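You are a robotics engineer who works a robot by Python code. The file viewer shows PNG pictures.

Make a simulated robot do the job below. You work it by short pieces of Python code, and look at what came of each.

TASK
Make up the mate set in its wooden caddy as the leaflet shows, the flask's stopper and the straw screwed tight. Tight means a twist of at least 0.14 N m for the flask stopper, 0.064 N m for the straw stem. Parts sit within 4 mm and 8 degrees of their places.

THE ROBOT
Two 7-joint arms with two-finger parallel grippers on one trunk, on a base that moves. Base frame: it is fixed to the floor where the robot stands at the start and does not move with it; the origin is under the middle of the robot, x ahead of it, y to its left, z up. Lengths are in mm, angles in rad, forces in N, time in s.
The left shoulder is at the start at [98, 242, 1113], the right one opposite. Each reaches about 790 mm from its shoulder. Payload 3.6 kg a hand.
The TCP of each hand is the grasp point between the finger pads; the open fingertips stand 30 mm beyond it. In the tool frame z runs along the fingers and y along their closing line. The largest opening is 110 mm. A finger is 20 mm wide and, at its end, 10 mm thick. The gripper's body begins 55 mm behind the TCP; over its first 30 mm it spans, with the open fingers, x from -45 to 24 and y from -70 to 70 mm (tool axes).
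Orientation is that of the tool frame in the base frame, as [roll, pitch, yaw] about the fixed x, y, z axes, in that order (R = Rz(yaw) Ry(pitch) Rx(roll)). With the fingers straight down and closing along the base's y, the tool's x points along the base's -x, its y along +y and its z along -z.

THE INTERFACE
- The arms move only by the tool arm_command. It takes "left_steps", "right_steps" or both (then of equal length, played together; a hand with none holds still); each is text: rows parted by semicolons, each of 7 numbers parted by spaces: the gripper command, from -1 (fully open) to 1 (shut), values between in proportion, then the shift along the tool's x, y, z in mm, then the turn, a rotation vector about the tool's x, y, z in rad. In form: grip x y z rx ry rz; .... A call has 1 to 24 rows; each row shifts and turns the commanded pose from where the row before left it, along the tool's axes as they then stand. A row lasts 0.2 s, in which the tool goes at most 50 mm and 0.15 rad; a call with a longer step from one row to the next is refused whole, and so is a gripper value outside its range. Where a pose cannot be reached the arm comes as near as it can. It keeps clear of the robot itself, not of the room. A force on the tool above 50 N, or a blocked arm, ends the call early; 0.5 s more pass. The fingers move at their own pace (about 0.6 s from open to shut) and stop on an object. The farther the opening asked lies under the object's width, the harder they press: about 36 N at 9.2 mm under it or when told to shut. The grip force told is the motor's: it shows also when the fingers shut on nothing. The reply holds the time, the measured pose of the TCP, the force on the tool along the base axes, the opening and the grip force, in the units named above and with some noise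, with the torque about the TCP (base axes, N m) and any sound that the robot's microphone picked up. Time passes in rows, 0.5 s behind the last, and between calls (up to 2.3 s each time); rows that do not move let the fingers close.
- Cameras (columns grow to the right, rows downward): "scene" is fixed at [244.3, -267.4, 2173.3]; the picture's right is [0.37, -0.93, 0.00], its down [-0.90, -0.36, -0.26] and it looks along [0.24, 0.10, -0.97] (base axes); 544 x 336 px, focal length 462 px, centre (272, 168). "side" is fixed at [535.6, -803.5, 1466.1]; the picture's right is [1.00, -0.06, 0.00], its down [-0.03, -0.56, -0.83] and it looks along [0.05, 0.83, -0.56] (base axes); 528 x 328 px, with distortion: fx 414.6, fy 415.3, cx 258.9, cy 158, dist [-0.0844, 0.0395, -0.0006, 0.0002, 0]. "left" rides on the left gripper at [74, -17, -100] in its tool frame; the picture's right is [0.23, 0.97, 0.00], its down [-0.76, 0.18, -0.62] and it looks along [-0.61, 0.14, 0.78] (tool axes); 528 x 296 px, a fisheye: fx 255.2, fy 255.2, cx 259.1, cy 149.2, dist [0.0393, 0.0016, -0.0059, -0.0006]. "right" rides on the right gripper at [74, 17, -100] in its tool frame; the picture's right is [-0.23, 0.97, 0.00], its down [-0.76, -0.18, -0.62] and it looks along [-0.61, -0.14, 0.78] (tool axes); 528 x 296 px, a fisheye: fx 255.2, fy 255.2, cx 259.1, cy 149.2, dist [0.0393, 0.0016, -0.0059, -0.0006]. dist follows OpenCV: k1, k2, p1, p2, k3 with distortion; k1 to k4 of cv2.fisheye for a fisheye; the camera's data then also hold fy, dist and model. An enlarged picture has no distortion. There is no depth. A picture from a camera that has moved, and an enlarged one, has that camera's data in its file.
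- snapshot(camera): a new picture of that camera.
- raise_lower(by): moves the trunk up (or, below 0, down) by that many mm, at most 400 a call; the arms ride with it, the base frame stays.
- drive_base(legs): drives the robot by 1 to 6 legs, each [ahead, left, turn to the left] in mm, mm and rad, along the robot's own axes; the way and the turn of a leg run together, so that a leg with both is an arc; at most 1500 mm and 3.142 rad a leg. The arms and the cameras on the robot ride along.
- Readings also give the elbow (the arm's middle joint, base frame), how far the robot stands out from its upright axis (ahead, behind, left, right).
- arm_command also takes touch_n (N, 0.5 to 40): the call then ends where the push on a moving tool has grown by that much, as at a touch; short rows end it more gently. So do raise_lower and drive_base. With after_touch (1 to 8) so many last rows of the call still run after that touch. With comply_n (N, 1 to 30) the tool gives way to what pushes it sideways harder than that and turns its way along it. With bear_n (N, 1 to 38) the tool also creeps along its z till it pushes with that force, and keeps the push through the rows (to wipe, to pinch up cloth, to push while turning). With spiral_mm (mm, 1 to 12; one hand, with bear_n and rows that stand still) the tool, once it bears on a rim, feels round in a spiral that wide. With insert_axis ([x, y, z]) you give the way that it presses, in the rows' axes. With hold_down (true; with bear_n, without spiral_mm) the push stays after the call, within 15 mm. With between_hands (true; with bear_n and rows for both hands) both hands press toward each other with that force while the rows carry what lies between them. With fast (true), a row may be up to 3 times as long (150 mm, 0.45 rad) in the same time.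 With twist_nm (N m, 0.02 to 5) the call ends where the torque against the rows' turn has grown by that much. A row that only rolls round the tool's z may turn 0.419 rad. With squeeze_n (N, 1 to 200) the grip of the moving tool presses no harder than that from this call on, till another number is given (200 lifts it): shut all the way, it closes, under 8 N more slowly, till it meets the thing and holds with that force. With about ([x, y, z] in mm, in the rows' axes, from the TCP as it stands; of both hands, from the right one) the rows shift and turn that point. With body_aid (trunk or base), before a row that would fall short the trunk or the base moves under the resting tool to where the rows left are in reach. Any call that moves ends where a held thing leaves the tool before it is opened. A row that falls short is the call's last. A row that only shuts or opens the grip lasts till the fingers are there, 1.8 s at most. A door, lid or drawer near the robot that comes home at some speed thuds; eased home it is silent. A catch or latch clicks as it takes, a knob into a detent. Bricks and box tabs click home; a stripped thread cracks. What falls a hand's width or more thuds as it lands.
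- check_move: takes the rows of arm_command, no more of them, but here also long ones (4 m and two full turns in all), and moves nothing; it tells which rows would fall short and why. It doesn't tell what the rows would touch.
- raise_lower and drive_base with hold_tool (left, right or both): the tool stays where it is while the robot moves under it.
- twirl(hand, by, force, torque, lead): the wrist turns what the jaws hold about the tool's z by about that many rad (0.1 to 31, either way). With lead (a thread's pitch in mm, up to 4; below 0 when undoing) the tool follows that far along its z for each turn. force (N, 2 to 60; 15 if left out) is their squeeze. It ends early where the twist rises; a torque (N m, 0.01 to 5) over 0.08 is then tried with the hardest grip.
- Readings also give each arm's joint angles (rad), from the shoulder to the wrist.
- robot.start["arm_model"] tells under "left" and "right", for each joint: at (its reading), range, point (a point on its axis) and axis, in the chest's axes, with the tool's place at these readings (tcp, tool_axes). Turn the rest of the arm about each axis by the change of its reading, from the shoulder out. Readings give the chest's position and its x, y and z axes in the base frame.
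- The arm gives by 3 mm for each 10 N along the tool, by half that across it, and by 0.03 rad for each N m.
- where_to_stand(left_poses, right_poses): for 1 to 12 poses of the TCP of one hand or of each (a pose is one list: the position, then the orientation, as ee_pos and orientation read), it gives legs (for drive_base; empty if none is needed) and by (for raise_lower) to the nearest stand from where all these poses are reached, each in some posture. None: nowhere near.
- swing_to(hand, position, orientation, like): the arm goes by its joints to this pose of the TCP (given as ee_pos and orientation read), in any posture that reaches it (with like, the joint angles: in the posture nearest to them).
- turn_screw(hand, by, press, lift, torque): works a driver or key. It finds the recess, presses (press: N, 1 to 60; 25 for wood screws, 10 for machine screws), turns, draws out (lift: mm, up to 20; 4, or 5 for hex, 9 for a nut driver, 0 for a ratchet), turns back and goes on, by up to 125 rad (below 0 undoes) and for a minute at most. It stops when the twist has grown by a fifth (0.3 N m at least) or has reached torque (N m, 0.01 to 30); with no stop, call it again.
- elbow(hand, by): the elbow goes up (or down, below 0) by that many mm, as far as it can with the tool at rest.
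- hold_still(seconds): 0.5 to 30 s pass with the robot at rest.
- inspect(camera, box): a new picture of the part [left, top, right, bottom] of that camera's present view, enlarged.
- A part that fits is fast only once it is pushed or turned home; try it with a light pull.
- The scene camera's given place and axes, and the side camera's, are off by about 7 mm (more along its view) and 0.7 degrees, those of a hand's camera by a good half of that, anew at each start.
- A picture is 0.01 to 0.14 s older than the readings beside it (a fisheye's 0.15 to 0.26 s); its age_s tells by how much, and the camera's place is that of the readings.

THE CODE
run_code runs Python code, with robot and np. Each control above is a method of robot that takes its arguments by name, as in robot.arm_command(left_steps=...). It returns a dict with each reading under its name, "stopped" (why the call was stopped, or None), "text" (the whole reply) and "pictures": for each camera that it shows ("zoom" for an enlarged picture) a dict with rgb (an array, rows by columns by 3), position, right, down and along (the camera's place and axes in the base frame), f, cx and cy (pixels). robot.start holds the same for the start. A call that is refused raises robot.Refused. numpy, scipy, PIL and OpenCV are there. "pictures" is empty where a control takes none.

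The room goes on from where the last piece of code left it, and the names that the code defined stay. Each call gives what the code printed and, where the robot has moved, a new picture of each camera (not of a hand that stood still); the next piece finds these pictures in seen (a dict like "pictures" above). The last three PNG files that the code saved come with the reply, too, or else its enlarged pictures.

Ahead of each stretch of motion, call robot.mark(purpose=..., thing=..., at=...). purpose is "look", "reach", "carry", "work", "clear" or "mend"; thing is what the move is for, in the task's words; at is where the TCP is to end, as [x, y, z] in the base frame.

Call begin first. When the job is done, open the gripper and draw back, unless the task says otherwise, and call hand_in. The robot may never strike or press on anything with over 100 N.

Request:
begin()

```text
The code runs in /workdir/runs/start0.
t: 0.0
left_ee_pos: [456.2, 130.2, 1115.6]
left_orientation: [-3.141, 0.001, 3.141]
left_wrist_force: [0.4, 0.5, -0.2]
left_moment: [-0.03, -0.01, -0.01]
left_width: 110.0
left_grasp_force: 0.1
left_joint angles: [2.395, 0.578, -1.714, 1.785, 2.782, -2.032, 1.874]
left_elbow: [328.4, 387.2, 1266.8]
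right_ee_pos: [377.9, -163.9, 1169.9]
right_orientation: [-3.14, -0.001, -3.141]
right_wrist_force: [-0.3, 0.4, 0.3]
right_moment: [0.01, 0.03, 0.03]
right_width: 109.8
right_grasp_force: 0.0
right_joint angles: [2.52, 0.73, -1.578, 1.97, -1.669, 2.234, -2.623]
right_elbow: [283.1, -428.6, 1281.0]
trunk travel left (down, up): [-230.0, 533.0]
robot x, y, heading: [2.1, 0.3, -0.002]
stands out: [512.0, 270.0, 453.0, 489.0]
chest position: [79.3, 0.1, 1117.9]
chest axes: [[0.9761, 0.0, -0.2174], [0.0, 1.0, 0.0], [0.2174, 0.0, 0.9761]]
at 0 s; pictures: scene, right, left, side
```

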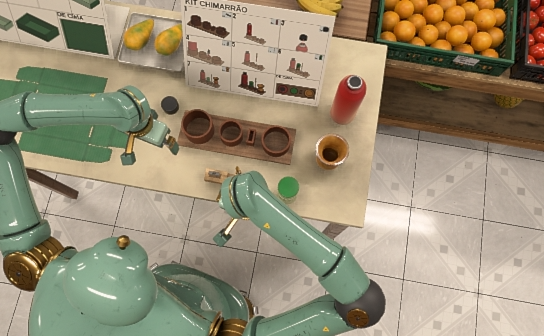

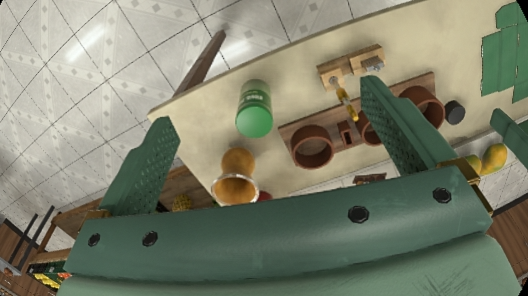

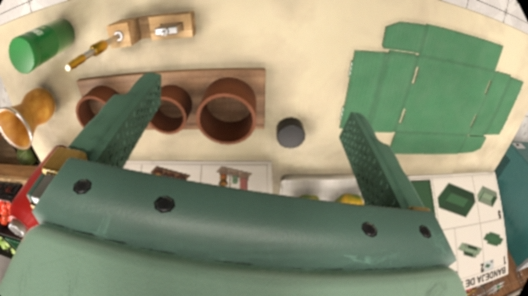

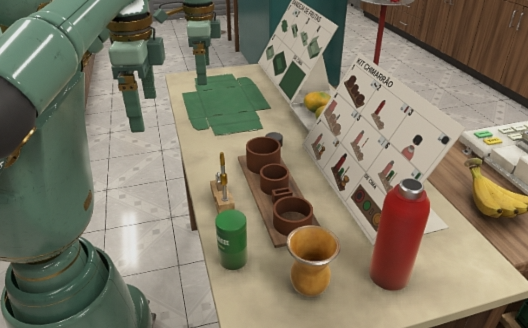

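```python
from PIL import Image
import cv2
def save(p,name):
    Image.fromarray(p['rgb']).save(name)
r=robot.inspect(camera='scene',box=[175,0,335,110]); zl=r['pictures']['zoom']; save(zl,'a.png'); print(zl['rgb'].shape, {k:v for k,v in zl.items() if k!='rgb'})
r=robot.inspect(camera='side',box=[300,50,470,240]); save(r['pictures']['zoom'],'b.png')
print(robot.start.keys()); print(robot.start['arm_model'])
```

```text
(336, 544, 3) {'position': array([ 244.3, -267.4, 2173.3]), 'right': array([ 0.374 , -0.9274,  0.    ]), 'down': array([-0.8955, -0.3612, -0.2599]), 'along': array([ 0.2411,  0.0972, -0.9656]), 'f': 1409.9, 'cx': 323.9, 'cy': 513.2, 'age_s': 0.128}
dict_keys(['stopped', 'text', 't', 'left_ee_pos', 'left_orientation', 'left_wrist_force', 'left_moment', 'left_width', 'left_grasp_force', 'left_joint angles', 'left_elbow', 'right_ee_pos', 'right_orientation', 'right_wrist_force', 'right_moment', 'right_width', 'right_grasp_force', 'right_joint angles', 'right_elbow', 'trunk travel left (down, up)', 'robot x, y, heading', 'stands out', 'chest position', 'chest axes', 'pictures', 'arm_model'])
{'left': {'at': [2.39442, 0.57683, -1.71444, 1.78634, 2.78188, -2.03087, 1.87413], 'range': [[-1.15192, 2.96706], [-0.40143, 2.56563], [-2.56563, 2.56563], [0.03491, 2.51327], [-2.86234, 2.86234], [-2.86234, 2.86234], [-3.00197, 3.00197]], 'point': [[19.3, 173.7, 0.2], [19.3, 241.7, 0.2], [72.6, 292.8, 57.7], [210.7, 387.7, 200.8], [261.1, 312.6, 235.0], [327.5, 131.1, 266.4], [339.4, 131.1, 212.7]], 'axis': [[0.0, -1.0, 0.0], [-0.734, 0.0, 0.6792], [-0.5693, -0.5454, -0.6152], [0.6734, 0.12, -0.7295], [-0.3391, 0.927, -0.1605], [-0.9156, 0.258, 0.3083], [-0.2176, 0.0001, 0.976]], 'slides': [False, False, False, False, False, False, False], 'tcp': [368.8, 131.1, 81.0], 'tool_axes':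 [[-0.976, -0.0008, -0.2176], [-0.0008, 1.0, -0.0003], [0.2176, -0.0001, -0.976]]}, 'right': {'at': [2.52043, 0.72955, -1.57778, 1.97048, -1.66853, 2.23402, -2.62288], 'range': [[-1.15192, 2.96706], [-0.40143, 2.56563], [-2.56563, 2.56563], [0.03491, 2.51327], [-2.86234, 2.86234], [-2.86234, 2.86234], [-3.00197, 3.00197]], 'point': [[19.3, -173.7, 0.2], [19.3, -241.7, 0.2], [59.9, -304.1, 56.9], [166.0, -427.9, 205.1], [200.0, -350.1, 251.4], [237.9, -164.9, 302.3], [249.8, -164.9, 248.6]], 'axis': [[0.0, -1.0, 0.0], [0.8135, 0.0, -0.5815], [0.4335, -0.6665, 0.6065], [-0.8108, 0.0053, 0.5853], [0.1936, 0.9461, 0.2597], [-0.3106, 0.7519, -0.5815], [0.2172, 0.0, -0.9761]], 'slides': [False, False, False, False, False, False, False], 'tcp': [279.2, -164.9, 116.8], 'tool_axes': [[-0.9761, -0.0003, -0.2172], [-0.0003, 1.0, -0.0001], [0.2172, 0.0, -0.9761]]}}
at 0 s; pictures: a.png, b.png
```

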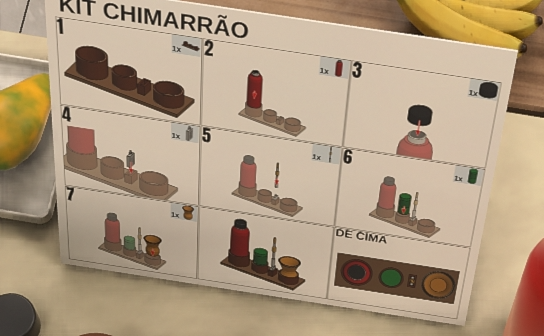

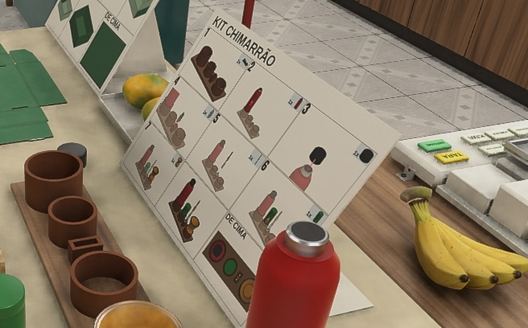

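```python
def zoom(cam,box):
    return robot.inspect(camera=cam,box=list(box))['pictures']['zoom']
def zc(cam,cx,cy,w):
    h=w*0.6
    return zoom(cam,[cx-w/2,max(0,cy-h/2),cx+w/2,max(0,cy-h/2)+h])
def mont(ps,name,cols=2):
    ims=[p['rgb'] if isinstance(p,dict) else p for p in ps]
    H=max(i.shape[0] for i in ims);W=max(i.shape[1] for i in ims)
    rows=(len(ims)+cols-1)//cols
    M=np.zeros((rows*H,cols*W,3),np.uint8)
    for k,i in enumerate(ims):
        M[(k//cols)*H:(k//cols)*H+i.shape[0],(k%cols)*W:(k%cols)*W+i.shape[1]]=i
    Image.fromarray(M).save(name)
def z2s(u,v): return 272+(u-zl['cx'])*462/zl['f'],168+(v-zl['cy'])*462/zl['f']
cs=[(130,70),(275,92),(425,115),(130,155),(270,172),(410,195),(130,235),(265,252),(400,275)]
ps=[zc('scene',*z2s(*c),58) for c in cs]
mont(ps[:4],'a.png');mont(ps[4:8],'b.png');mont(ps[8:],'c.png',1)
```

```text
at 0 s; pictures: a.png, b.png, c.png
```

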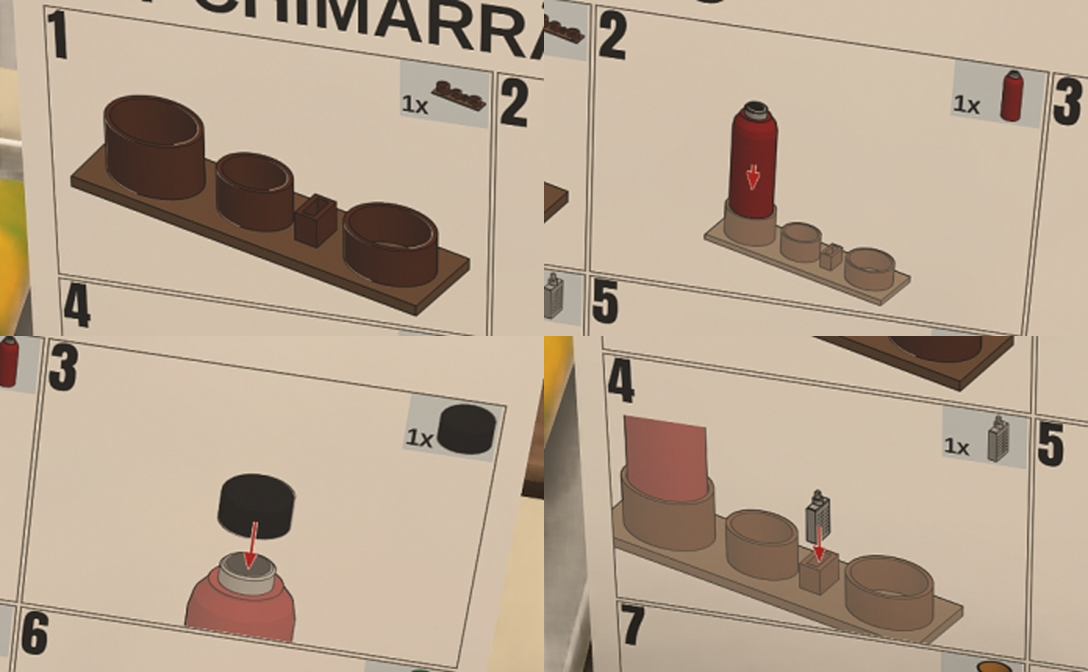

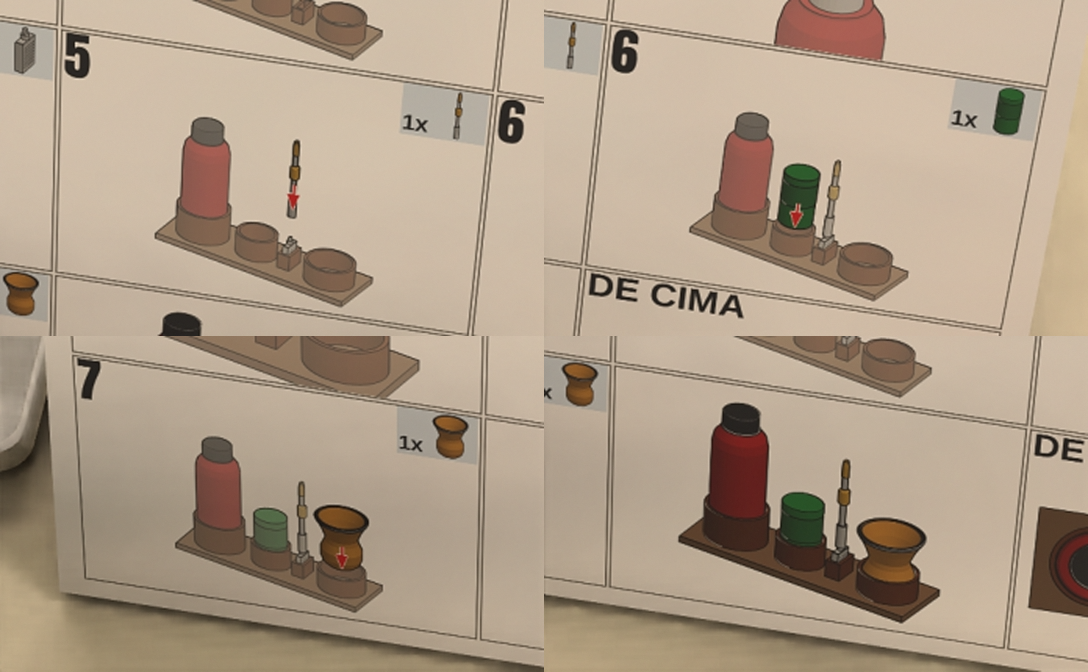

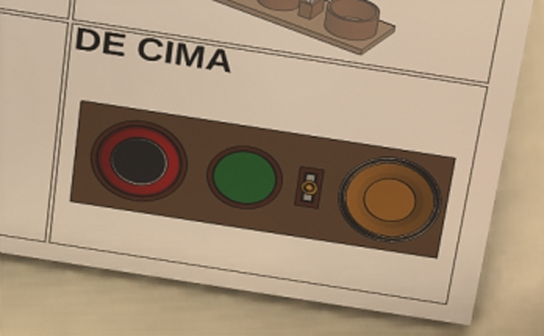

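```python
S1=zc('scene',205,122,100);S2=zc('scene',265,140,100);S3=zc('scene',245,180,120);S4=zc('scene',338,125,180)
mont([S1,S2,S3,S4],'a.png')
D1=zc('side',268,160,110);D2=zc('side',285,212,120);D3=zc('side',224,183,120);D4=zc('side',275,252,170)
mont([D1,D2,D3,D4],'b.png')
L1=zc('left',140,42,150);L2=zc('left',245,110,150);R1=zc('right',352,80,130);R2=zc('right',330,140,130)
mont([L1,L2,R1,R2],'c.png')
for p in (L1,R1): print(p['rgb'].shape,{k:v for k,v in p.items() if k!='rgb'})
print({k:v for k,v in robot.start['pictures']['left'].items() if k!='rgb'})
```

```text
(528, 528, 3) {'position': array([ 382.8,  114.4, 1215.2]), 'right': array([-2.270e-01,  9.739e-01, -6.000e-04]), 'down': array([0.7621, 0.1781, 0.6224]), 'along': array([ 0.6062,  0.1409, -0.7826]), 'f': 595.4, 'cx': 633.2, 'cy': 578.2, 'age_s': 0.197}
(528, 528, 3) {'position': array([ 301.8, -147.9, 1269.3]), 'right': array([ 2.279e-01,  9.737e-01, -5.000e-04]), 'down': array([ 0.7619, -0.178 ,  0.6228]), 'along': array([ 0.6063, -0.1423, -0.7824]), 'f': 831.5, 'cx': -91.8, 'cy': 525.6, 'age_s': 0.178}
{'position': array([ 382.8,  114.4, 1215.2]), 'right': array([-2.270e-01,  9.739e-01, -6.000e-04]), 'down': array([0.7621, 0.1781, 0.6224]), 'along': array([ 0.6062,  0.1409, -0.7826]), 'f': 255.2, 'cx': 259.1, 'cy': 149.2, 'fy': 255.2, 'dist': array([ 0.0393,  0.0016, -0.0059, -0.0006]), 'model': 'fisheye', 'age_s': 0.197}
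at 0 s; pictures: a.png, b.png, c.png
```

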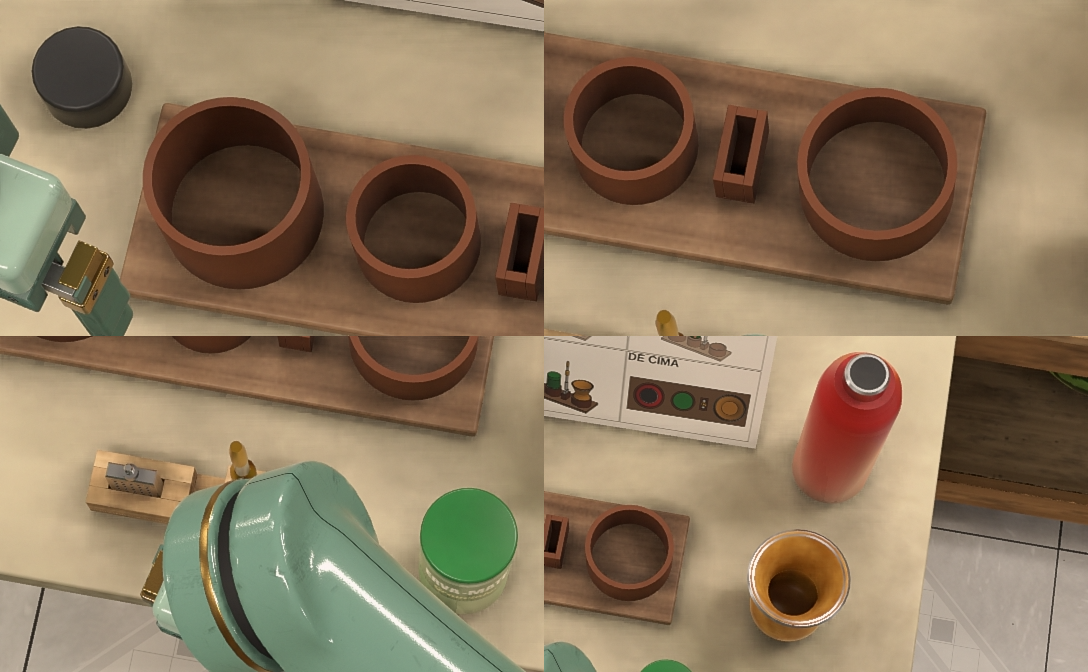

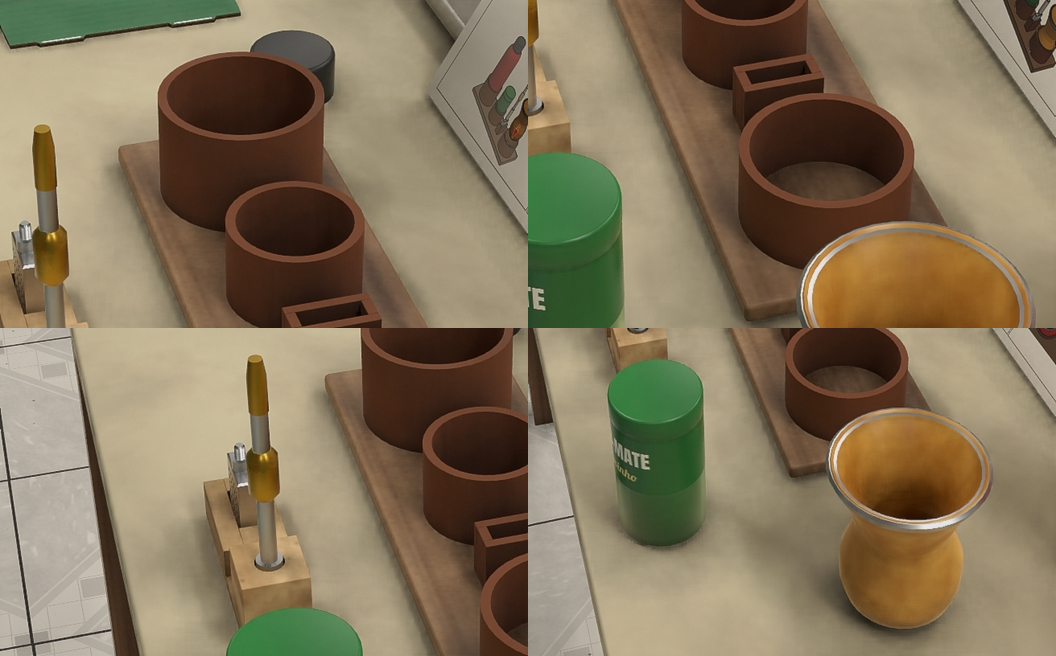

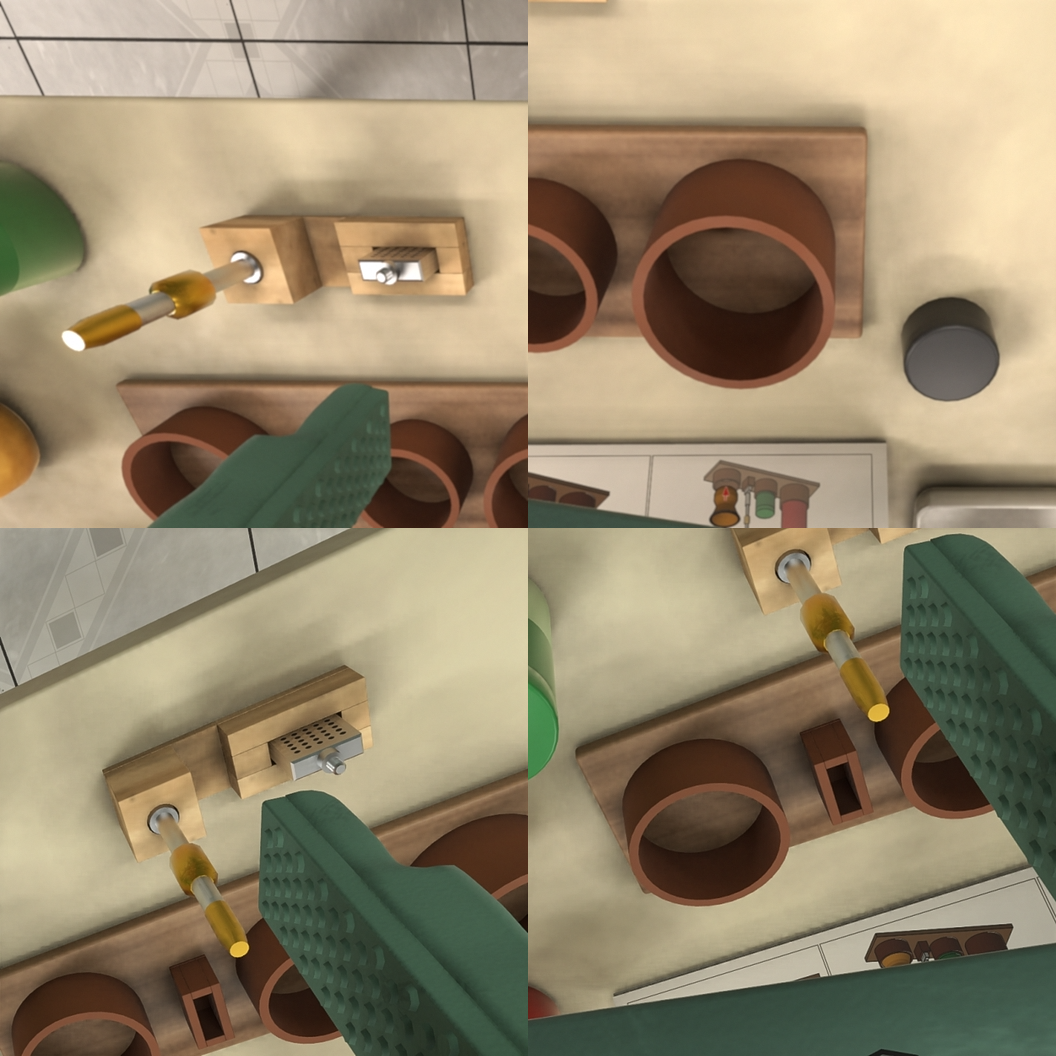

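```python
from scipy.spatial.transform import Rotation as Rot
from scipy.optimize import least_squares
np.set_printoptions(precision=2,suppress=True,linewidth=160)
CAL={c:np.zeros(6) for c in ('scene','side','left','right')}
for p,c in [(S1,'scene'),(S2,'scene'),(S3,'scene'),(S4,'scene'),(D1,'side'),(D2,'side'),(D3,'side'),(D4,'side'),(L1,'left'),(L2,'left'),(R1,'right'),(R2,'right'),(zl,'scene')]: p['cam']=c
def zoom(cam,box):
    r=robot.inspect(camera=cam,box=[float(b) for b in box]); p=r['pictures']['zoom']; p['cam']=cam; p['rd']={k:v for k,v in r.items() if k not in('pictures','text')}; return p
def pose(p,cal=None):
    d=(cal or CAL)[p['cam']]
    if 'R0' not in p:
        R=np.array([p['right'],p['down'],p['along']]).T
        U,_,Vt=np.linalg.svd(R);p['R0']=U@Vt
    R=p['R0']
    return np.array(p['position'])+R@d[:3], R@Rot.from_rotvec(d[3:]).as_matrix()
def proj(p,X,cal=None):
    o,R=pose(p,cal); Y=(np.atleast_2d(X)-o)@R
    x=Y[:,:2]/Y[:,2:]
    if p.get('model')=='fisheye':
        r=np.linalg.norm(x,axis=1,keepdims=True)+1e-12;t=np.arctan(r);k=p['dist']
        x=x/r*t*(1+k[0]*t**2+k[1]*t**4+k[2]*t**6+k[3]*t**8)
    elif 'dist' in p:
        k1,k2,p1,p2,k3=p['dist'];r2=(x**2).sum(1);a,b=x.T;s=1+k1*r2+k2*r2**2+k3*r2**3
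        x=np.c_[a*s+2*p1*a*b+p2*(r2+2*a*a),b*s+p1*(r2+2*b*b)+2*p2*a*b]
    return x*[p['f'],p.get('fy',p['f'])]+[p['cx'],p['cy']]
def ray(p,uv,cal=None):
    o,R=pose(p,cal); d=R@np.array([(uv[0]-p['cx'])/p['f'],(uv[1]-p['cy'])/p.get('fy',p['f']),1]); return o,d/np.linalg.norm(d)
def onz(p,uv,z):
    o,d=ray(p,uv); return o+d*(z-o[2])/d[2]
def tri(obs):
    A=np.zeros((3,3));b=np.zeros(3);rs=[ray(p,uv) for p,uv in obs]
    for o,d in rs:
        M=np.eye(3)-np.outer(d,d);A+=M;b+=M@o
    X=np.linalg.solve(A,b)
    return X,np.array([np.linalg.norm(np.cross(X-o,d)) for o,d in rs])
PT={
'cadFL':[(S1,(163,103)),(L2,(333,336))],
'cadNL':[(D1,(119,146)),(L2,(338,130))],
'cadNR':[(S2,(407,299)),(D2,(220,309)),(L1,(117,384)),(R2,(48,223))],
'stop':[(S1,(78,68)),(D1,(293,50)),(L2,(424,362))],
'r1':[(S1,(228,176)),(D1,(241,97)),(L2,(205,302))],
'r2':[(S1,(412,218)),(D1,(294,223))],
'r3':[(S2,(333,164)),(D2,(298,151)),(R2,(182,317))],
'slotNR':[(S2,(170+40,186)),(D2,(215,92)),(R2,(286,237))],
'slotFR':[(S2,(224,110)),(D2,(296,77)),(R2,(311,300))],
'stemtop':[(S3,(237,108)),(D3,(255,30)),(L1,(73,340)),(R1,(239,420))],
'nip':[(S3,(130,131)),(D3,(240,118)),(L1,(383,277)),(R1,(340,241))],
'tin':[(S3,(469,199)),(D4,(128,63))],
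'gourd':[(S4,(255,242)),(D4,(383,137))],
}
for k,o in PT.items(): print(k,*tri(o))
```

```text
cadFL [657.5  193.52 799.35] [6.77 6.77]
cadNL [527.44 158.66 821.33] [3.05 3.05]
cadNR [ 605.22 -181.    823.67] [8.3  3.03 6.81 5.53]
stop [642.15 238.49 835.39] [9.14 3.79 6.71]
r1 [601.24 115.36 882.28] [9.84 3.07 7.3 ]
r2 [624.62  20.49 866.42] [5.43 5.43]
r3 [ 654.16 -113.55  861.8 ] [4.65 5.01 1.12]
slotNR [618.32 -53.81 853.43] [5.9  5.94 1.95]
slotFR [663.   -43.13 854.34] [5.21 6.33 3.74]
stemtop [499.5  -65.03 988.96] [9.49 5.1  6.94 4.85]
nip [483.96  11.17 881.74] [9.41 5.06 7.63 6.07]
tin [ 519.2  -205.17  920.68] [4.66 4.66]
gourd [ 667.19 -280.34  923.26] [3.51 3.51]
at 0 s; pictures: none, as the robot has not moved
```

```python
cams=['scene','side','left','right']
SIG={'scene':np.r_[5,5,9,[0.009]*3],'side':np.r_[5,5,9,[0.009]*3],'left':np.r_[2.5,2.5,4,[0.005]*3],'right':np.r_[2.5,2.5,4,[0.005]*3]}
def bundle0(PT):
    ks=list(PT);X0=np.concatenate([tri(PT[k])[0] for k in ks])
    def f(x):
        cal={c:x[6*i:6*i+6]*SIG[c] for i,c in enumerate(cams)};r=[x[:24]]
        for j,k in enumerate(ks):
            for p,uv in PT[k]: r.append((proj(p,x[24+3*j:27+3*j],cal)[0]-uv)/1.5)
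        return np.concatenate(r)
    s=least_squares(f,np.r_[np.zeros(24),X0],loss='soft_l1',f_scale=2)
    for i,c in enumerate(cams): CAL[c]=s.x[6*i:6*i+6]*SIG[c];print(c,s.x[6*i:6*i+6])
bundle0(PT)
for k,o in PT.items(): print(k,*tri(o))
```

```text
scene [ 0.05  0.91 -0.15 -0.72 -0.13 -1.15]
side [-0.06 -0.49  0.45  0.45 -0.65  0.28]
left [ 0.52  0.4  -0.04 -0.74  0.04  1.9 ]
right [-0.58  0.08  0.82  0.33 -1.1  -1.37]
cadFL [632.85 183.68 834.84] [0. 0.]
cadNL [523.32 160.04 830.73] [0.37 0.37]
cadNR [ 598.05 -181.01  828.39] [0.43 1.04 0.95 2.29]
stop [630.02 232.92 848.04] [0.39 0.37 0.13]
r1 [591.33 113.66 890.82] [0.56 0.17 0.7 ]
r2 [612.34  15.7  876.1 ] [0.12 0.12]
r3 [ 642.07 -118.15  872.57] [0.21 0.11 0.16]
slotNR [606.27 -60.13 865.19] [0.38 0.61 0.24]
slotFR [650.21 -49.31 865.36] [0.67 1.09 1.67]
stemtop [493.68 -66.42 991.82] [1.07 0.61 0.23 0.49]
nip [477.91   9.17 885.78] [0.36 0.52 0.51 0.63]
tin [ 510.   -208.43  930.29] [0.33 0.33]
gourd [ 656.64 -282.23  932.63] [0.54 0.54]
at 0 s; pictures: none, as the robot has not moved
```

```python
def snap(cam):
    r=robot.snapshot(camera=cam);p=r['pictures'][cam];p['cam']=cam;p['rd']={k:v for k,v in r.items() if k not in('pictures','text')};return p
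FULL={c:snap(c) for c in cams}
def zat(cam,X,mm,fresh=False):
    if fresh: FULL[cam]=snap(cam)
    F=FULL[cam];uv=proj(F,np.array(X,float))[0];d=np.linalg.norm(np.array(X)-F['position']);H,W=F['rgb'].shape[:2]
    h=mm/d*F['f'];w=h if cam in('left','right') else h*W/H
    b=[max(0,uv[0]-w/2),max(0,uv[1]-h/2),min(W,uv[0]+w/2),min(H,uv[1]+h/2)]
    return zoom(cam,b)
zs=zoom('side',[300,50,470,240])
print(tri([(S4,(324,37)),(zs,(307,232))]))
ft=tri([(S4,(324,37)),(zs,(307,232))])[0]
FS=zat('scene',ft,110);FD=zat('side',ft-[0,0,15],110);FD2=zat('side',ft-[0,0,120],280);FS2=zat('scene',ft-[0,0,120],220)
mont([FS,FD,FS2,FD2],'a.png')
```

```text
(array([ 815.5 , -270.59, 1048.45]), array([0.75, 0.75]))
at 0 s; pictures: a.png
```

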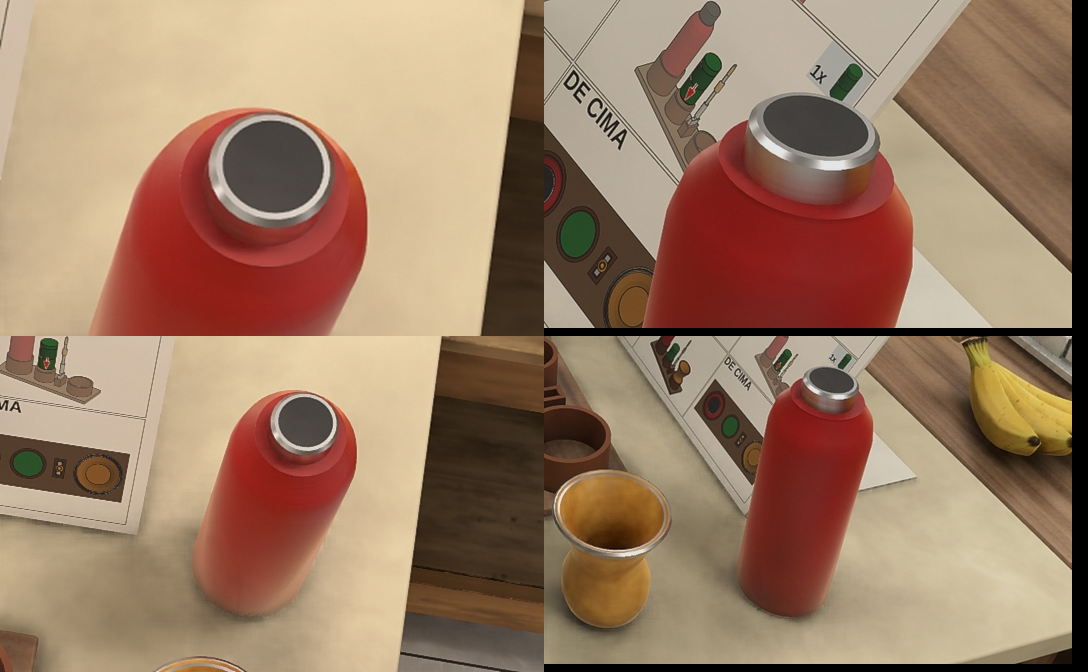

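```python
from scipy.ndimage import map_coordinates, gaussian_filter
def circ(c,r,n=72,a0=0,a1=2*np.pi):
    a=np.linspace(a0,a1,n,endpoint=False);return np.array(c)+np.c_[r*np.cos(a),r*np.sin(a),0*a]
def edgepts(p,uv,nrm,w=3,thr=4):
    if 'g' not in p: p['g']=gaussian_filter(p['rgb'].astype(float),(0.7,0.7,0))
    g=p['g'];H,W=g.shape[:2];out=[];idx=[]
    t=np.arange(-w-1,w+1.01,0.25)
    for j,(q,n) in enumerate(zip(uv,nrm)):
        P=q+t[:,None]*n
        if P.min()<1 or P[:,0].max()>W-2 or P[:,1].max()>H-2: continue
        v=np.stack([map_coordinates(g[...,c],[P[:,1],P[:,0]],order=1) for c in range(3)],1)
        d=np.linalg.norm(v[4:]-v[:-4],axis=1);tt=t[2:-2]
        i=np.argmax(d)
        if i<2 or i>len(d)-3 or d[i]<thr: continue
        ww=np.clip(d[i-2:i+3]-0.8*d[i],0,None)
        out.append(q+n*(tt[i-2:i+3]@ww/ww.sum()));idx.append(j)
    return np.array(out).reshape(-1,2),np.array(idx,int)
def cedge(p,c,r,w=3,n=72,a0=0,a1=2*np.pi):
    uv=proj(p,circ(c,r,n,a0,a1));uv2=proj(p,circ(c,r,n,a0+1e-3,a1+1e-3));t=uv2-uv;t/=np.linalg.norm(t,axis=1)[:,None]
    return edgepts(p,uv,np.c_[t[:,1],-t[:,0]],w)[0]
def cres(p,E,c,r,cal=None):
    o,R=pose(p,cal);d=np.c_[(E[:,0]-p['cx'])/p['f'],(E[:,1]-p['cy'])/p['f'],np.ones(len(E))]@R.T
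    X=o+d*((c[2]-o[2])/d[:,2])[:,None];a=np.arctan2(X[:,1]-c[1],X[:,0]-c[0])
    P=lambda a:proj(p,np.array(c)+np.c_[r*np.cos(a),r*np.sin(a),0*a],cal)
    u=P(a);t=P(a+1e-3)-u;t/=np.linalg.norm(t,axis=1)[:,None]
    return (E-u)[:,0]*t[:,1]-(E-u)[:,1]*t[:,0]
def draw(p,curves=(),pts=(),s=1):
    im=cv2.resize(p['rgb'],None,fx=s,fy=s,interpolation=cv2.INTER_CUBIC) if s!=1 else p['rgb'].copy()
    for C in curves:
        for u in proj(p,C): cv2.circle(im,tuple(np.round(((u+.5)*s-.5)*16).astype(int)),10,(0,255,255),-1,cv2.LINE_AA,4)
    for E in pts:
        for u in E: cv2.circle(im,tuple(np.round(((u+.5)*s-.5)*16).astype(int)),10,(255,0,255),-1,cv2.LINE_AA,4)
    return im
P3={k:tri(o)[0] for k,o in PT.items()}
for k,p,us in [('r1',S1,[(143,176),(153,176),(303,176),(312,176)]),('r2',S1,[(347,218),(356,218),(468,218),(477,218)]),('r3',S2,[(253,164),(263,164),(404,164),(413,164)]),('stop',S1,[(32,68),(124,68)]),('tin',S3,[(421,199),(517,199)]),('gourd',S4,[(204,242),(307,242)])]:
    print(k,[round(np.linalg.norm(onz(p,u,P3[k][2])-P3[k]),1) for u in us])
print([round(np.linalg.norm(onz(FS,u,ft[2])-ft),1) for u in [(222,166),(324,166),(208,170),(335,170)]])
```

```text
r1 [np.float64(46.3), np.float64(40.9), np.float64(40.3), np.float64(45.2)]
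r2 [np.float64(35.5), np.float64(30.6), np.float64(30.5), np.float64(35.4)]
r3 [np.float64(43.7), np.float64(38.2), np.float64(38.5), np.float64(43.4)]
stop [np.float64(26.0), np.float64(26.1)]
tin [np.float64(29.2), np.float64(29.1)]
gourd [np.float64(47.6), np.float64(48.2)]
[np.float64(15.8), np.float64(16.6), np.float64(20.3), np.float64(20.0)]
at 0 s; pictures: none, as the robot has not moved
```

```python
L3=zat('left',P3['r2'],130); L4=zat('left',P3['tin'],120); R3=zat('right',P3['tin'],130); R4=zat('right',P3['gourd'],150)
CI={'r1':dict(c=P3['r1'],r=[40.6,45.7],ims=[S1,D1,L2]),
'r2':dict(c=P3['r2'],r=[30.5,35.5],ims=[S1,D1,L3,R2]),
'r3':dict(c=P3['r3'],r=[38.4,43.5],ims=[S2,D2,R2,L1]),
'ft':dict(c=ft,r=[16.2],ims=[FS,FD])}
def getE(w):
    for k,C in CI.items():
        C['E']=[(p,i,cedge(p,C['c'],r,w)) for p in C['ims'] for i,r in enumerate(C['r'])]
PU=['cadNL','cadNR','stemtop','nip','tin','gourd','stop']
EXTRA=[]
def bundle():
    ks=PU;X0=[tri(PT[k])[0] for k in ks]+[np.r_[C['c'],C['r']] for C in CI.values()]
    sp=np.cumsum([24]+[len(x) for x in X0])
    def f(x):
        cal={c:x[6*i:6*i+6]*SIG[c] for i,c in enumerate(cams)};r=[x[:24]*0.5]*4
        xs=np.split(x,sp)[1:]
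        for k,X in zip(ks,xs):
            for p,uv in PT[k]: r.append((proj(p,X,cal)[0]-uv)/1.5)
        for C,X in zip(CI.values(),xs[len(ks):]):
            for p,i,E in C['E']:
                if len(E): r.append(cres(p,E,X[:3],X[3+i],cal)/0.8)
        return np.concatenate(r)
    s=least_squares(f,np.concatenate([CAL[c]/SIG[c] for c in cams]+X0),loss='cauchy',f_scale=1,max_nfev=40)
    for i,c in enumerate(cams): CAL[c]=s.x[6*i:6*i+6]*SIG[c];print(c,s.x[6*i:6*i+6])
    xs=np.split(s.x,sp)[1:]
    for k,X in zip(ks,xs): P3[k]=X;print(k,X)
    for (k,C),X in zip(CI.items(),xs[len(ks):]): C['c']=X[:3];C['r']=list(X[3:]);print(k,X,[round(float(np.median(abs(cres(p,E,X[:3],X[3+i])))),2) for p,i,E in C['E'] if len(E)])
getE(3);bundle();getE(2);bundle()
mont([draw(p,[circ(C['c'],r) for C in CI.values() for r in C['r']]) for p in (S1,D1,S2,D2)],'a.png')
mont([draw(p,[circ(C['c'],r) for C in CI.values() for r in C['r']]) for p in (L3,R2,R3,R4)],'b.png')
```

```text
scene [ 0.15  1.16  0.19 -0.61 -0.13 -0.99]
side [ 0.02 -0.44  0.52  0.52 -0.65  0.72]
left [ 0.97  0.46 -0.03 -0.27 -0.57  1.56]
right [-0.97  0.15  0.73  0.4  -0.52 -1.4 ]
cadNL [523.67 159.81 831.65]
cadNR [ 598.06 -181.38  830.13]
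stemtop [493.39 -66.6  992.24]
nip [477.75   9.24 886.48]
tin [ 509.95 -208.76  931.3 ]
gourd [ 656.51 -282.46  932.94]
stop [630.76 232.84 845.92]
r1 [591.66 113.64 893.2   40.14  45.28] [0.09, 0.09, 0.08, 0.14, 0.14, 0.14]
r2 [612.81  15.56 878.28  30.13  35.32] [0.1, 0.14, 0.1, 0.13, 0.27, 0.37, 0.19, 0.17]
r3 [ 641.87 -118.67  875.08   38.14   43.29] [0.08, 0.12, 0.08, 0.09, 0.12, 0.11, 0.15, 0.09]
ft [ 815.45 -271.26 1048.32   15.97] [0.09, 0.1]
scene [ 0.16  0.93  0.2  -0.7  -0.14 -0.95]
side [ 0.01 -0.42  0.5   0.54 -0.64  0.77]
left [ 0.95  0.39 -0.03 -0.43 -0.54  1.64]
right [-0.94  0.17  0.67  0.43 -0.52 -1.37]
cadNL [522.04 159.46 832.15]
cadNR [ 598.09 -181.28  830.07]
stemtop [493.33 -66.48 992.27]
nip [477.78   9.42 886.52]
tin [ 510.   -208.63  931.29]
gourd [ 656.54 -282.39  932.83]
stop [630.87 232.85 846.1 ]
r1 [591.77 113.68 893.31  40.12  45.26] [0.12, 0.13, 0.08, 0.09, 0.11, 0.12]
r2 [612.9   15.64 878.33  30.12  35.28] [0.11, 0.13, 0.09, 0.11, 0.11, 0.15, 0.1, 0.11]
r3 [ 641.92 -118.58  875.06   38.14   43.3 ] [0.11, 0.12, 0.09, 0.11, 0.12, 0.11, 0.1, 0.1]
ft [ 815.59 -271.22 1048.16   15.98] [0.09, 0.1]
at 0 s; pictures: a.png, b.png
```

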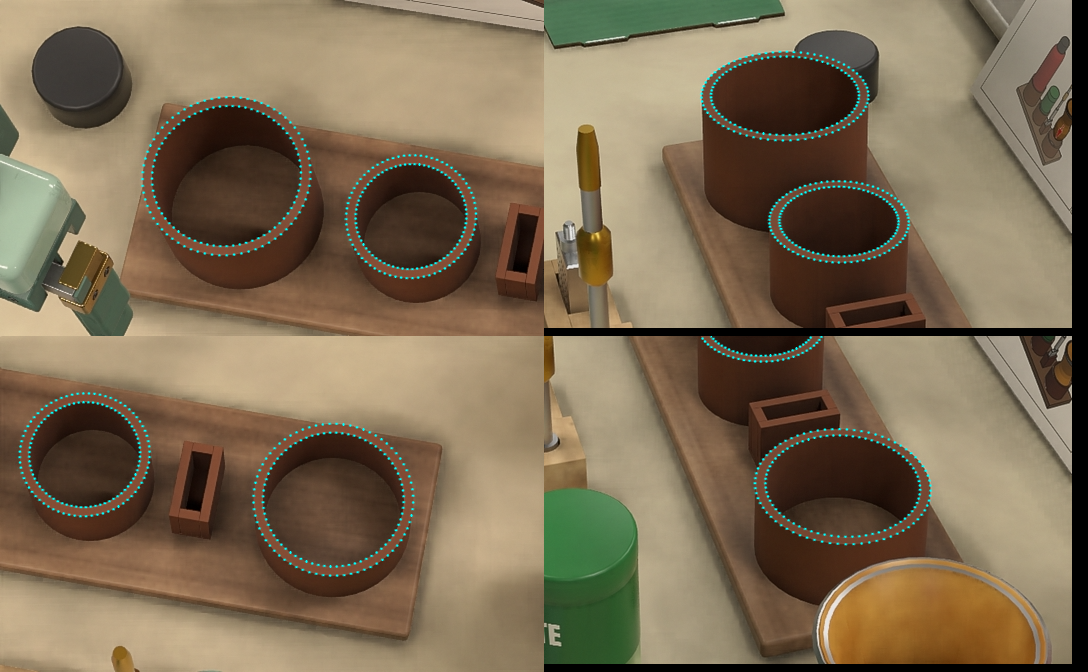

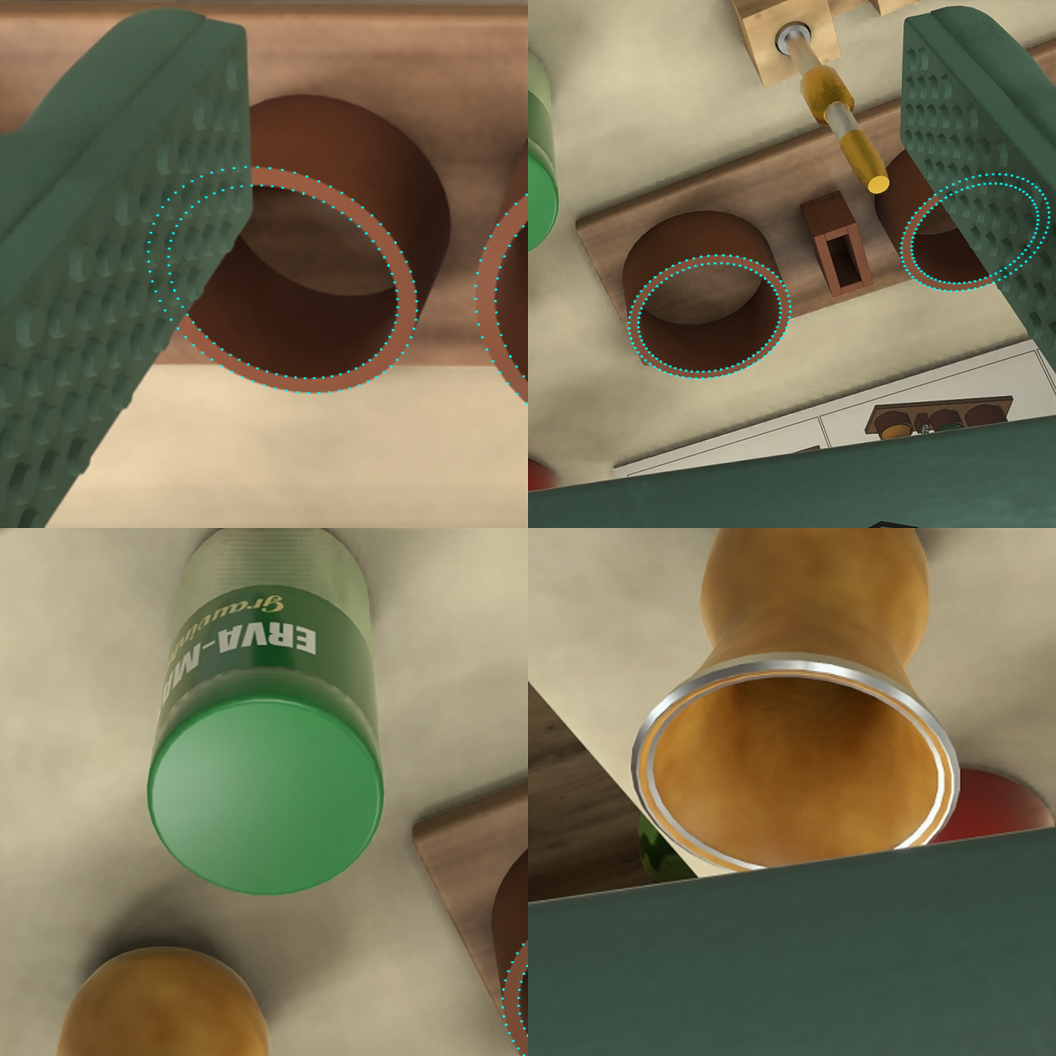

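```python
def sil(p,uv,c):
    o,d=ray(p,uv);t=((np.array(c[:2])-o[:2])@d[:2])/(d[:2]@d[:2]);X=o+t*d
    return np.array([np.linalg.norm(X[:2]-c[:2]),X[2]])
ft=CI['ft']['c']
print('flask',[sil(FD,u,ft) for u in [(100,320),(122,210),(368,260),(353,320),(201,160),(333,170),(176,150),(350,182)]])
print([sil(FD2,u,ft) for u in [(196,250),(285,254)]])
print('tin',[sil(D4,u,P3['tin']) for u in [(81,70),(175,70),(88,160),(177,160),(91,190),(177,190)]])
print('gourd',[sil(D4,u,P3['gourd']) for u in [(311,240),(435,245),(323,190),(430,200),(299,135),(465,145),(320,270),(425,275),(313,172),(444,183)]])
print('stem',[sil(D1,u,P3['stemtop']) for u in [(34,130),(50,128),(32,160),(56,160),(35,188),(57,188),(39,205),(57,205),(32,240),(67,240),(36,275),(69,275),(45,300),(63,300),(38,228),(44,285)]])
print('stopper',[sil(D1,u,P3['stop']) for u in [(335,52),(333,85)]], [sil(L2,u,P3['stop']) for u in [(375,345),(470,350)]])
A1=zat('left',P3['nip']-[0,0,15],80);A2=zat('right',P3['nip']-[0,0,15],80);A3=zat('scene',P3['nip']-[0,0,15],100);A4=zat('side',P3['nip']-[0,0,15],100)
sl=np.array([626,-46,868.])
B1=zat('right',sl,80);B2=zat('scene',sl,90);B3=zat('side',sl,90);B4=zat('left',[493,-66,880],100)
mont([A1,A2,A3,A4],'a.png');mont([B1,B4,B2,B3],'b.png')
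```

```text
flask [array([ 38.91, 952.02]), array([  39.14, 1001.69]), array([  38.35, 1007.07]), array([ 39.12, 981.45]), array([  18.19, 1028.41]), array([  21.17, 1037.26]), array([  26.42, 1030.36]), array([  26.92, 1034.61])]
[array([ 33.  , 803.59]), array([ 39.24, 834.7 ])]
tin [array([ 28.85, 929.76]), array([ 29.18, 924.03]), array([ 29.56, 851.26]), array([ 28.44, 844.61]), array([ 29.38, 823.02]), array([ 27.72, 816.14])]
gourd [array([ 37.96, 840.41]), array([ 37.1 , 850.56]), array([ 32.32, 885.22]), array([ 30.87, 888.06]), array([ 47.9 , 930.88]), array([ 46.33, 938.47]), array([ 31.39, 812.53]), array([ 33.48, 821.54]), array([ 38.79, 900.36]), array([ 37.58, 904.6 ])]
stem [array([  3.19, 991.74]), array([  3.83, 992.21]), array([  5.03, 976.08]), array([  5.52, 975.19]), array([  4.62, 960.98]), array([  5.14, 960.14]), array([  3.4 , 951.58]), array([  4.64, 950.88]), array([  7.71, 932.56]), array([  8.1 , 931.12]), array([  7.1 , 912.56]), array([  7.99, 911.15]), array([  3.83, 897.67]), array([  4.47, 896.87]), array([  4.6 , 938.96]), array([  3.78, 906.42])]
stopper [array([ 25.61, 847.97]), array([ 24.93, 824.45])] [array([ 24.97, 824.9 ]), array([ 25.62, 845.53])]
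at 0 s; pictures: a.png, b.png
```

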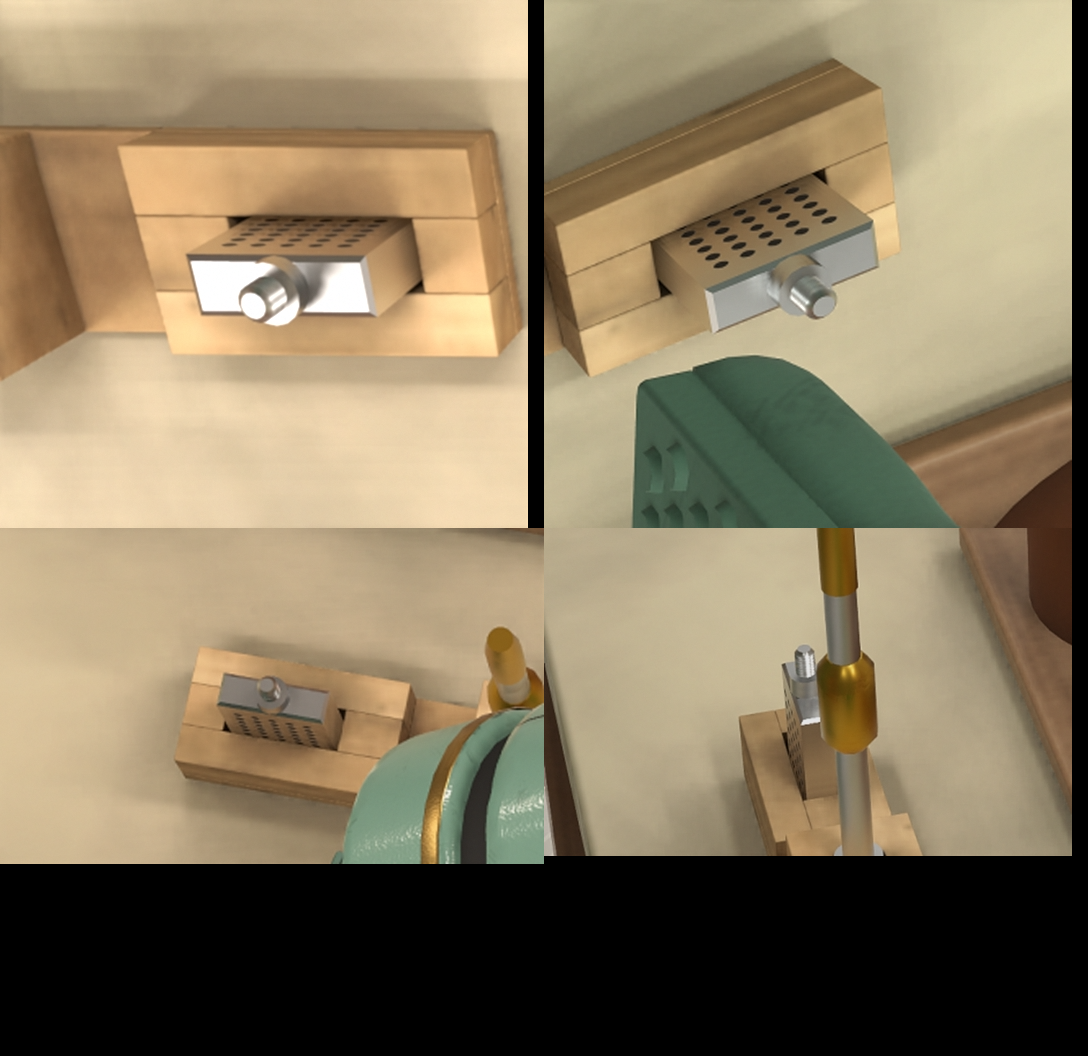

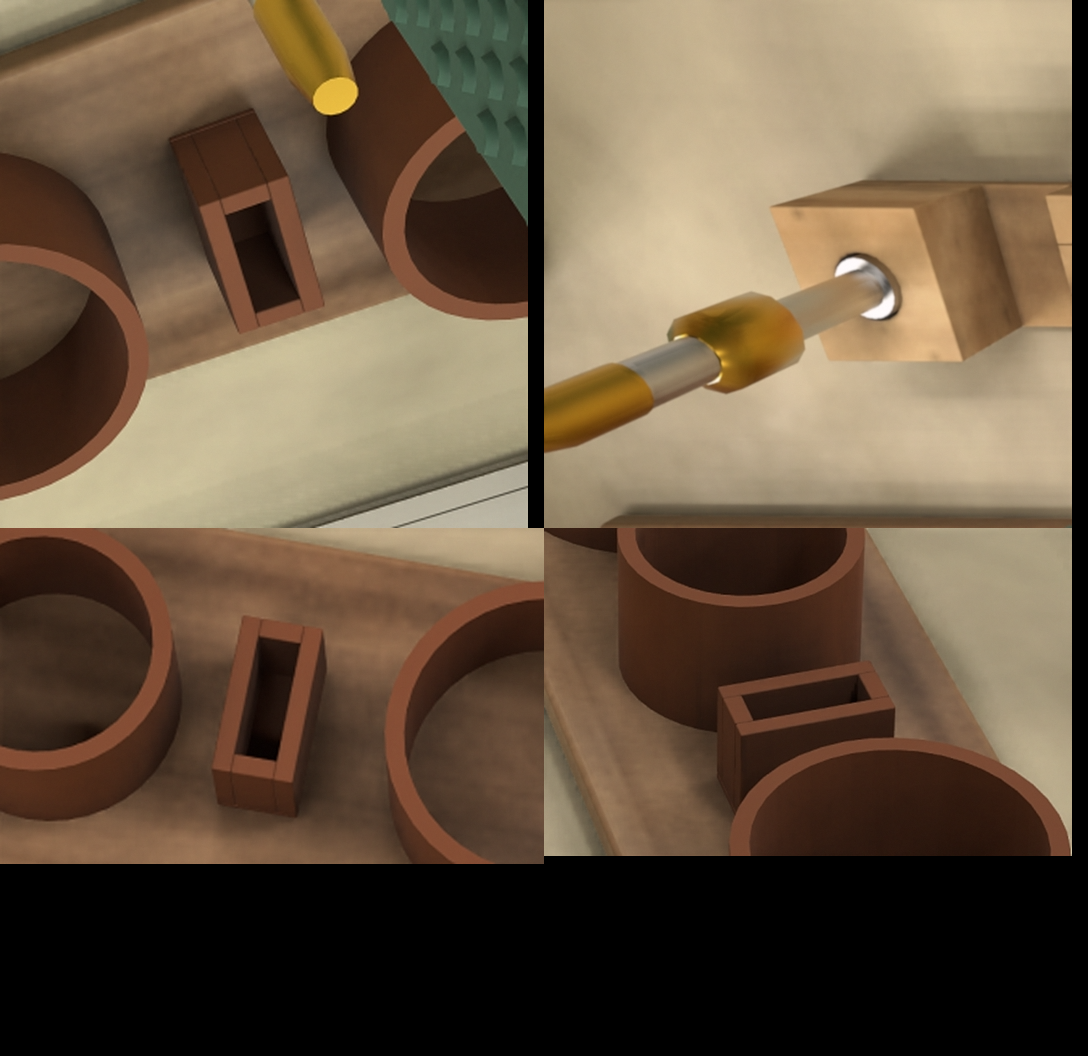

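```python
PT.update({
'sNR':[(B1,(201,206)),(B2,(292,254)),(B3,(194,208))],
'sNL':[(B1,(288,176)),(B2,(213,240)),(B3,(174,160))],
'sFL':[(B1,(324,305)),(B2,(243,88)),(B3,(327,133))],
'sFR':[(B1,(240,333)),(B2,(323,101)),(B3,(351,180))],
'siNR':[(B1,(225,215)),(B2,(278,233))],
'siNL':[(B1,(271,199)),(B2,(234,226)),(B3,(196,168))],
'siFL':[(B1,(300,298)),(B2,(257,108)),(B3,(315,147))],
'siFR':[(B1,(255,313)),(B2,(300,115)),(B3,(328,173))],
'nip':[(A1,(253,306)),(A2,(277,304)),(A3,(268,159)),(A4,(260,122))],
'fNR':[(A1,(188,256)),(A2,(162,288)),(A3,(322,195))],
'fNL':[(A1,(366,256)),(A2,(328,220)),(A3,(217,178))],
'fFL':[(A1,(375,316)),(A2,(334,266)),(A3,(224,145))],
'fFR':[(A1,(201,314)),(A2,(170,332)),(A3,(329,163))],
'bNR':[(A1,(119,146)),(A2,(9,223))],
'bNL':[(A1,(467,149)),(A2,(338,87)),(A3,(175,232)),(A4,(195,188))],
'bFL':[(A1,(497,356)),(A2,(356,251)),(A3,(200,119))],
'bFR':[(A1,(173,353)),(A2,(46,376)),(A3,(411,155))],
'kNR':[(B4,(226,206)),(R1,(112,268)),(D3,(244,262))],
'kFL':[(B4,(418,361)),(R1,(206,308)),(D3,(296,206))],
'stemcol':[(B4,(322,287)),(R1,(164,292)),(D3,(269,231))],
'lTL':[(zl,(43,-17)),(zs,(214,7))],'lTR':[(zl,(517,52)),(zs,(402,136))],'lBL':[(zl,(60,264)),(zs,(119,164))],
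'lBR':[(zl,(466,329)),(FD2,(204,185))]})
for k in list(PT)[13:]+['nip']: print(k,*tri(PT[k]));P3[k]=tri(PT[k])[0]
# caddy floor height
for k,p in(('r1',S1),('r3',S2),('r3',D2),('r1',L2)):
    C=CI[k];c=C['c'].copy();c[2]=833;E=cedge(p,c,C['r'][0],3)
    s=least_squares(lambda z:cres(p,E,np.r_[c[:2],z],C['r'][0]),[833],loss='cauchy',f_scale=.5);print(k,s.x,len(E))
H1=zat('side',[378,-164,1190],170);H2=zat('side',[456,130,1135],170);H3=zat('scene',[456,130,1135],220);H4=zat('scene',[378,-164,1190],220)
mont([H1,H2,H3,H4],'a.png')
```

```text
sNR [606.42 -59.39 864.79] [0.61 0.47 0.55]
sNL [602.33 -38.37 864.63] [0.45 0.35 0.14]
sFL [645.27 -28.95 864.27] [0.2  0.38 0.29]
sFR [649.65 -50.23 864.52] [0.34 0.29 0.08]
siNR [610.54 -53.62 865.17] [0.44 0.44]
siNL [608.11 -42.26 864.72] [0.36 0.12 0.24]
siFL [641.4  -34.86 864.32] [0.2  0.28 0.15]
siFR [643.86 -46.21 864.2 ] [0.32 0.15 0.19]
fNR [476.08  -7.35 871.73] [0.22 0.18 0.31]
fNL [469.23  23.56 871.53] [0.26 0.34 0.56]
fFL [478.81  25.48 872.16] [0.15 0.13 0.26]
fFR [485.48  -5.44 872.18] [0.06 0.16 0.19]
bNR [467.39 -28.89 843.42] [0.2 0.2]
bNL [453.69  34.59 844.42] [0.27 0.41 0.58 0.04]
bFL [488.64  41.9  844.63] [0.24 0.24 0.45]
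bFR [502.5  -21.32 844.14] [0.08 0.37 0.44]
kNR [479.56 -88.5  865.06] [0.67 2.73 2.13]
kFL [507.42 -45.21 867.19] [0.22 0.22 0.14]
stemcol [493.53 -66.21 868.43] [0.16 0.16 0.1 ]
lTL [ 853.33  250.5  1088.26] [1.56 1.56]
lTR [ 953.01 -158.62 1084.9 ] [0.38 0.38]
lBL [710.42 218.18 825.11] [0.8 0.8]
lBR [ 806.81 -195.51  820.46] [1.78 1.78]
nip [477.35   8.7  887.34] [0.4  0.2  0.62 0.12]
r1 [833.34] 37
r3 [833.36] 41
r3 [833.08] 26
r1 [833.8] 31
at 0 s; pictures: a.png
```

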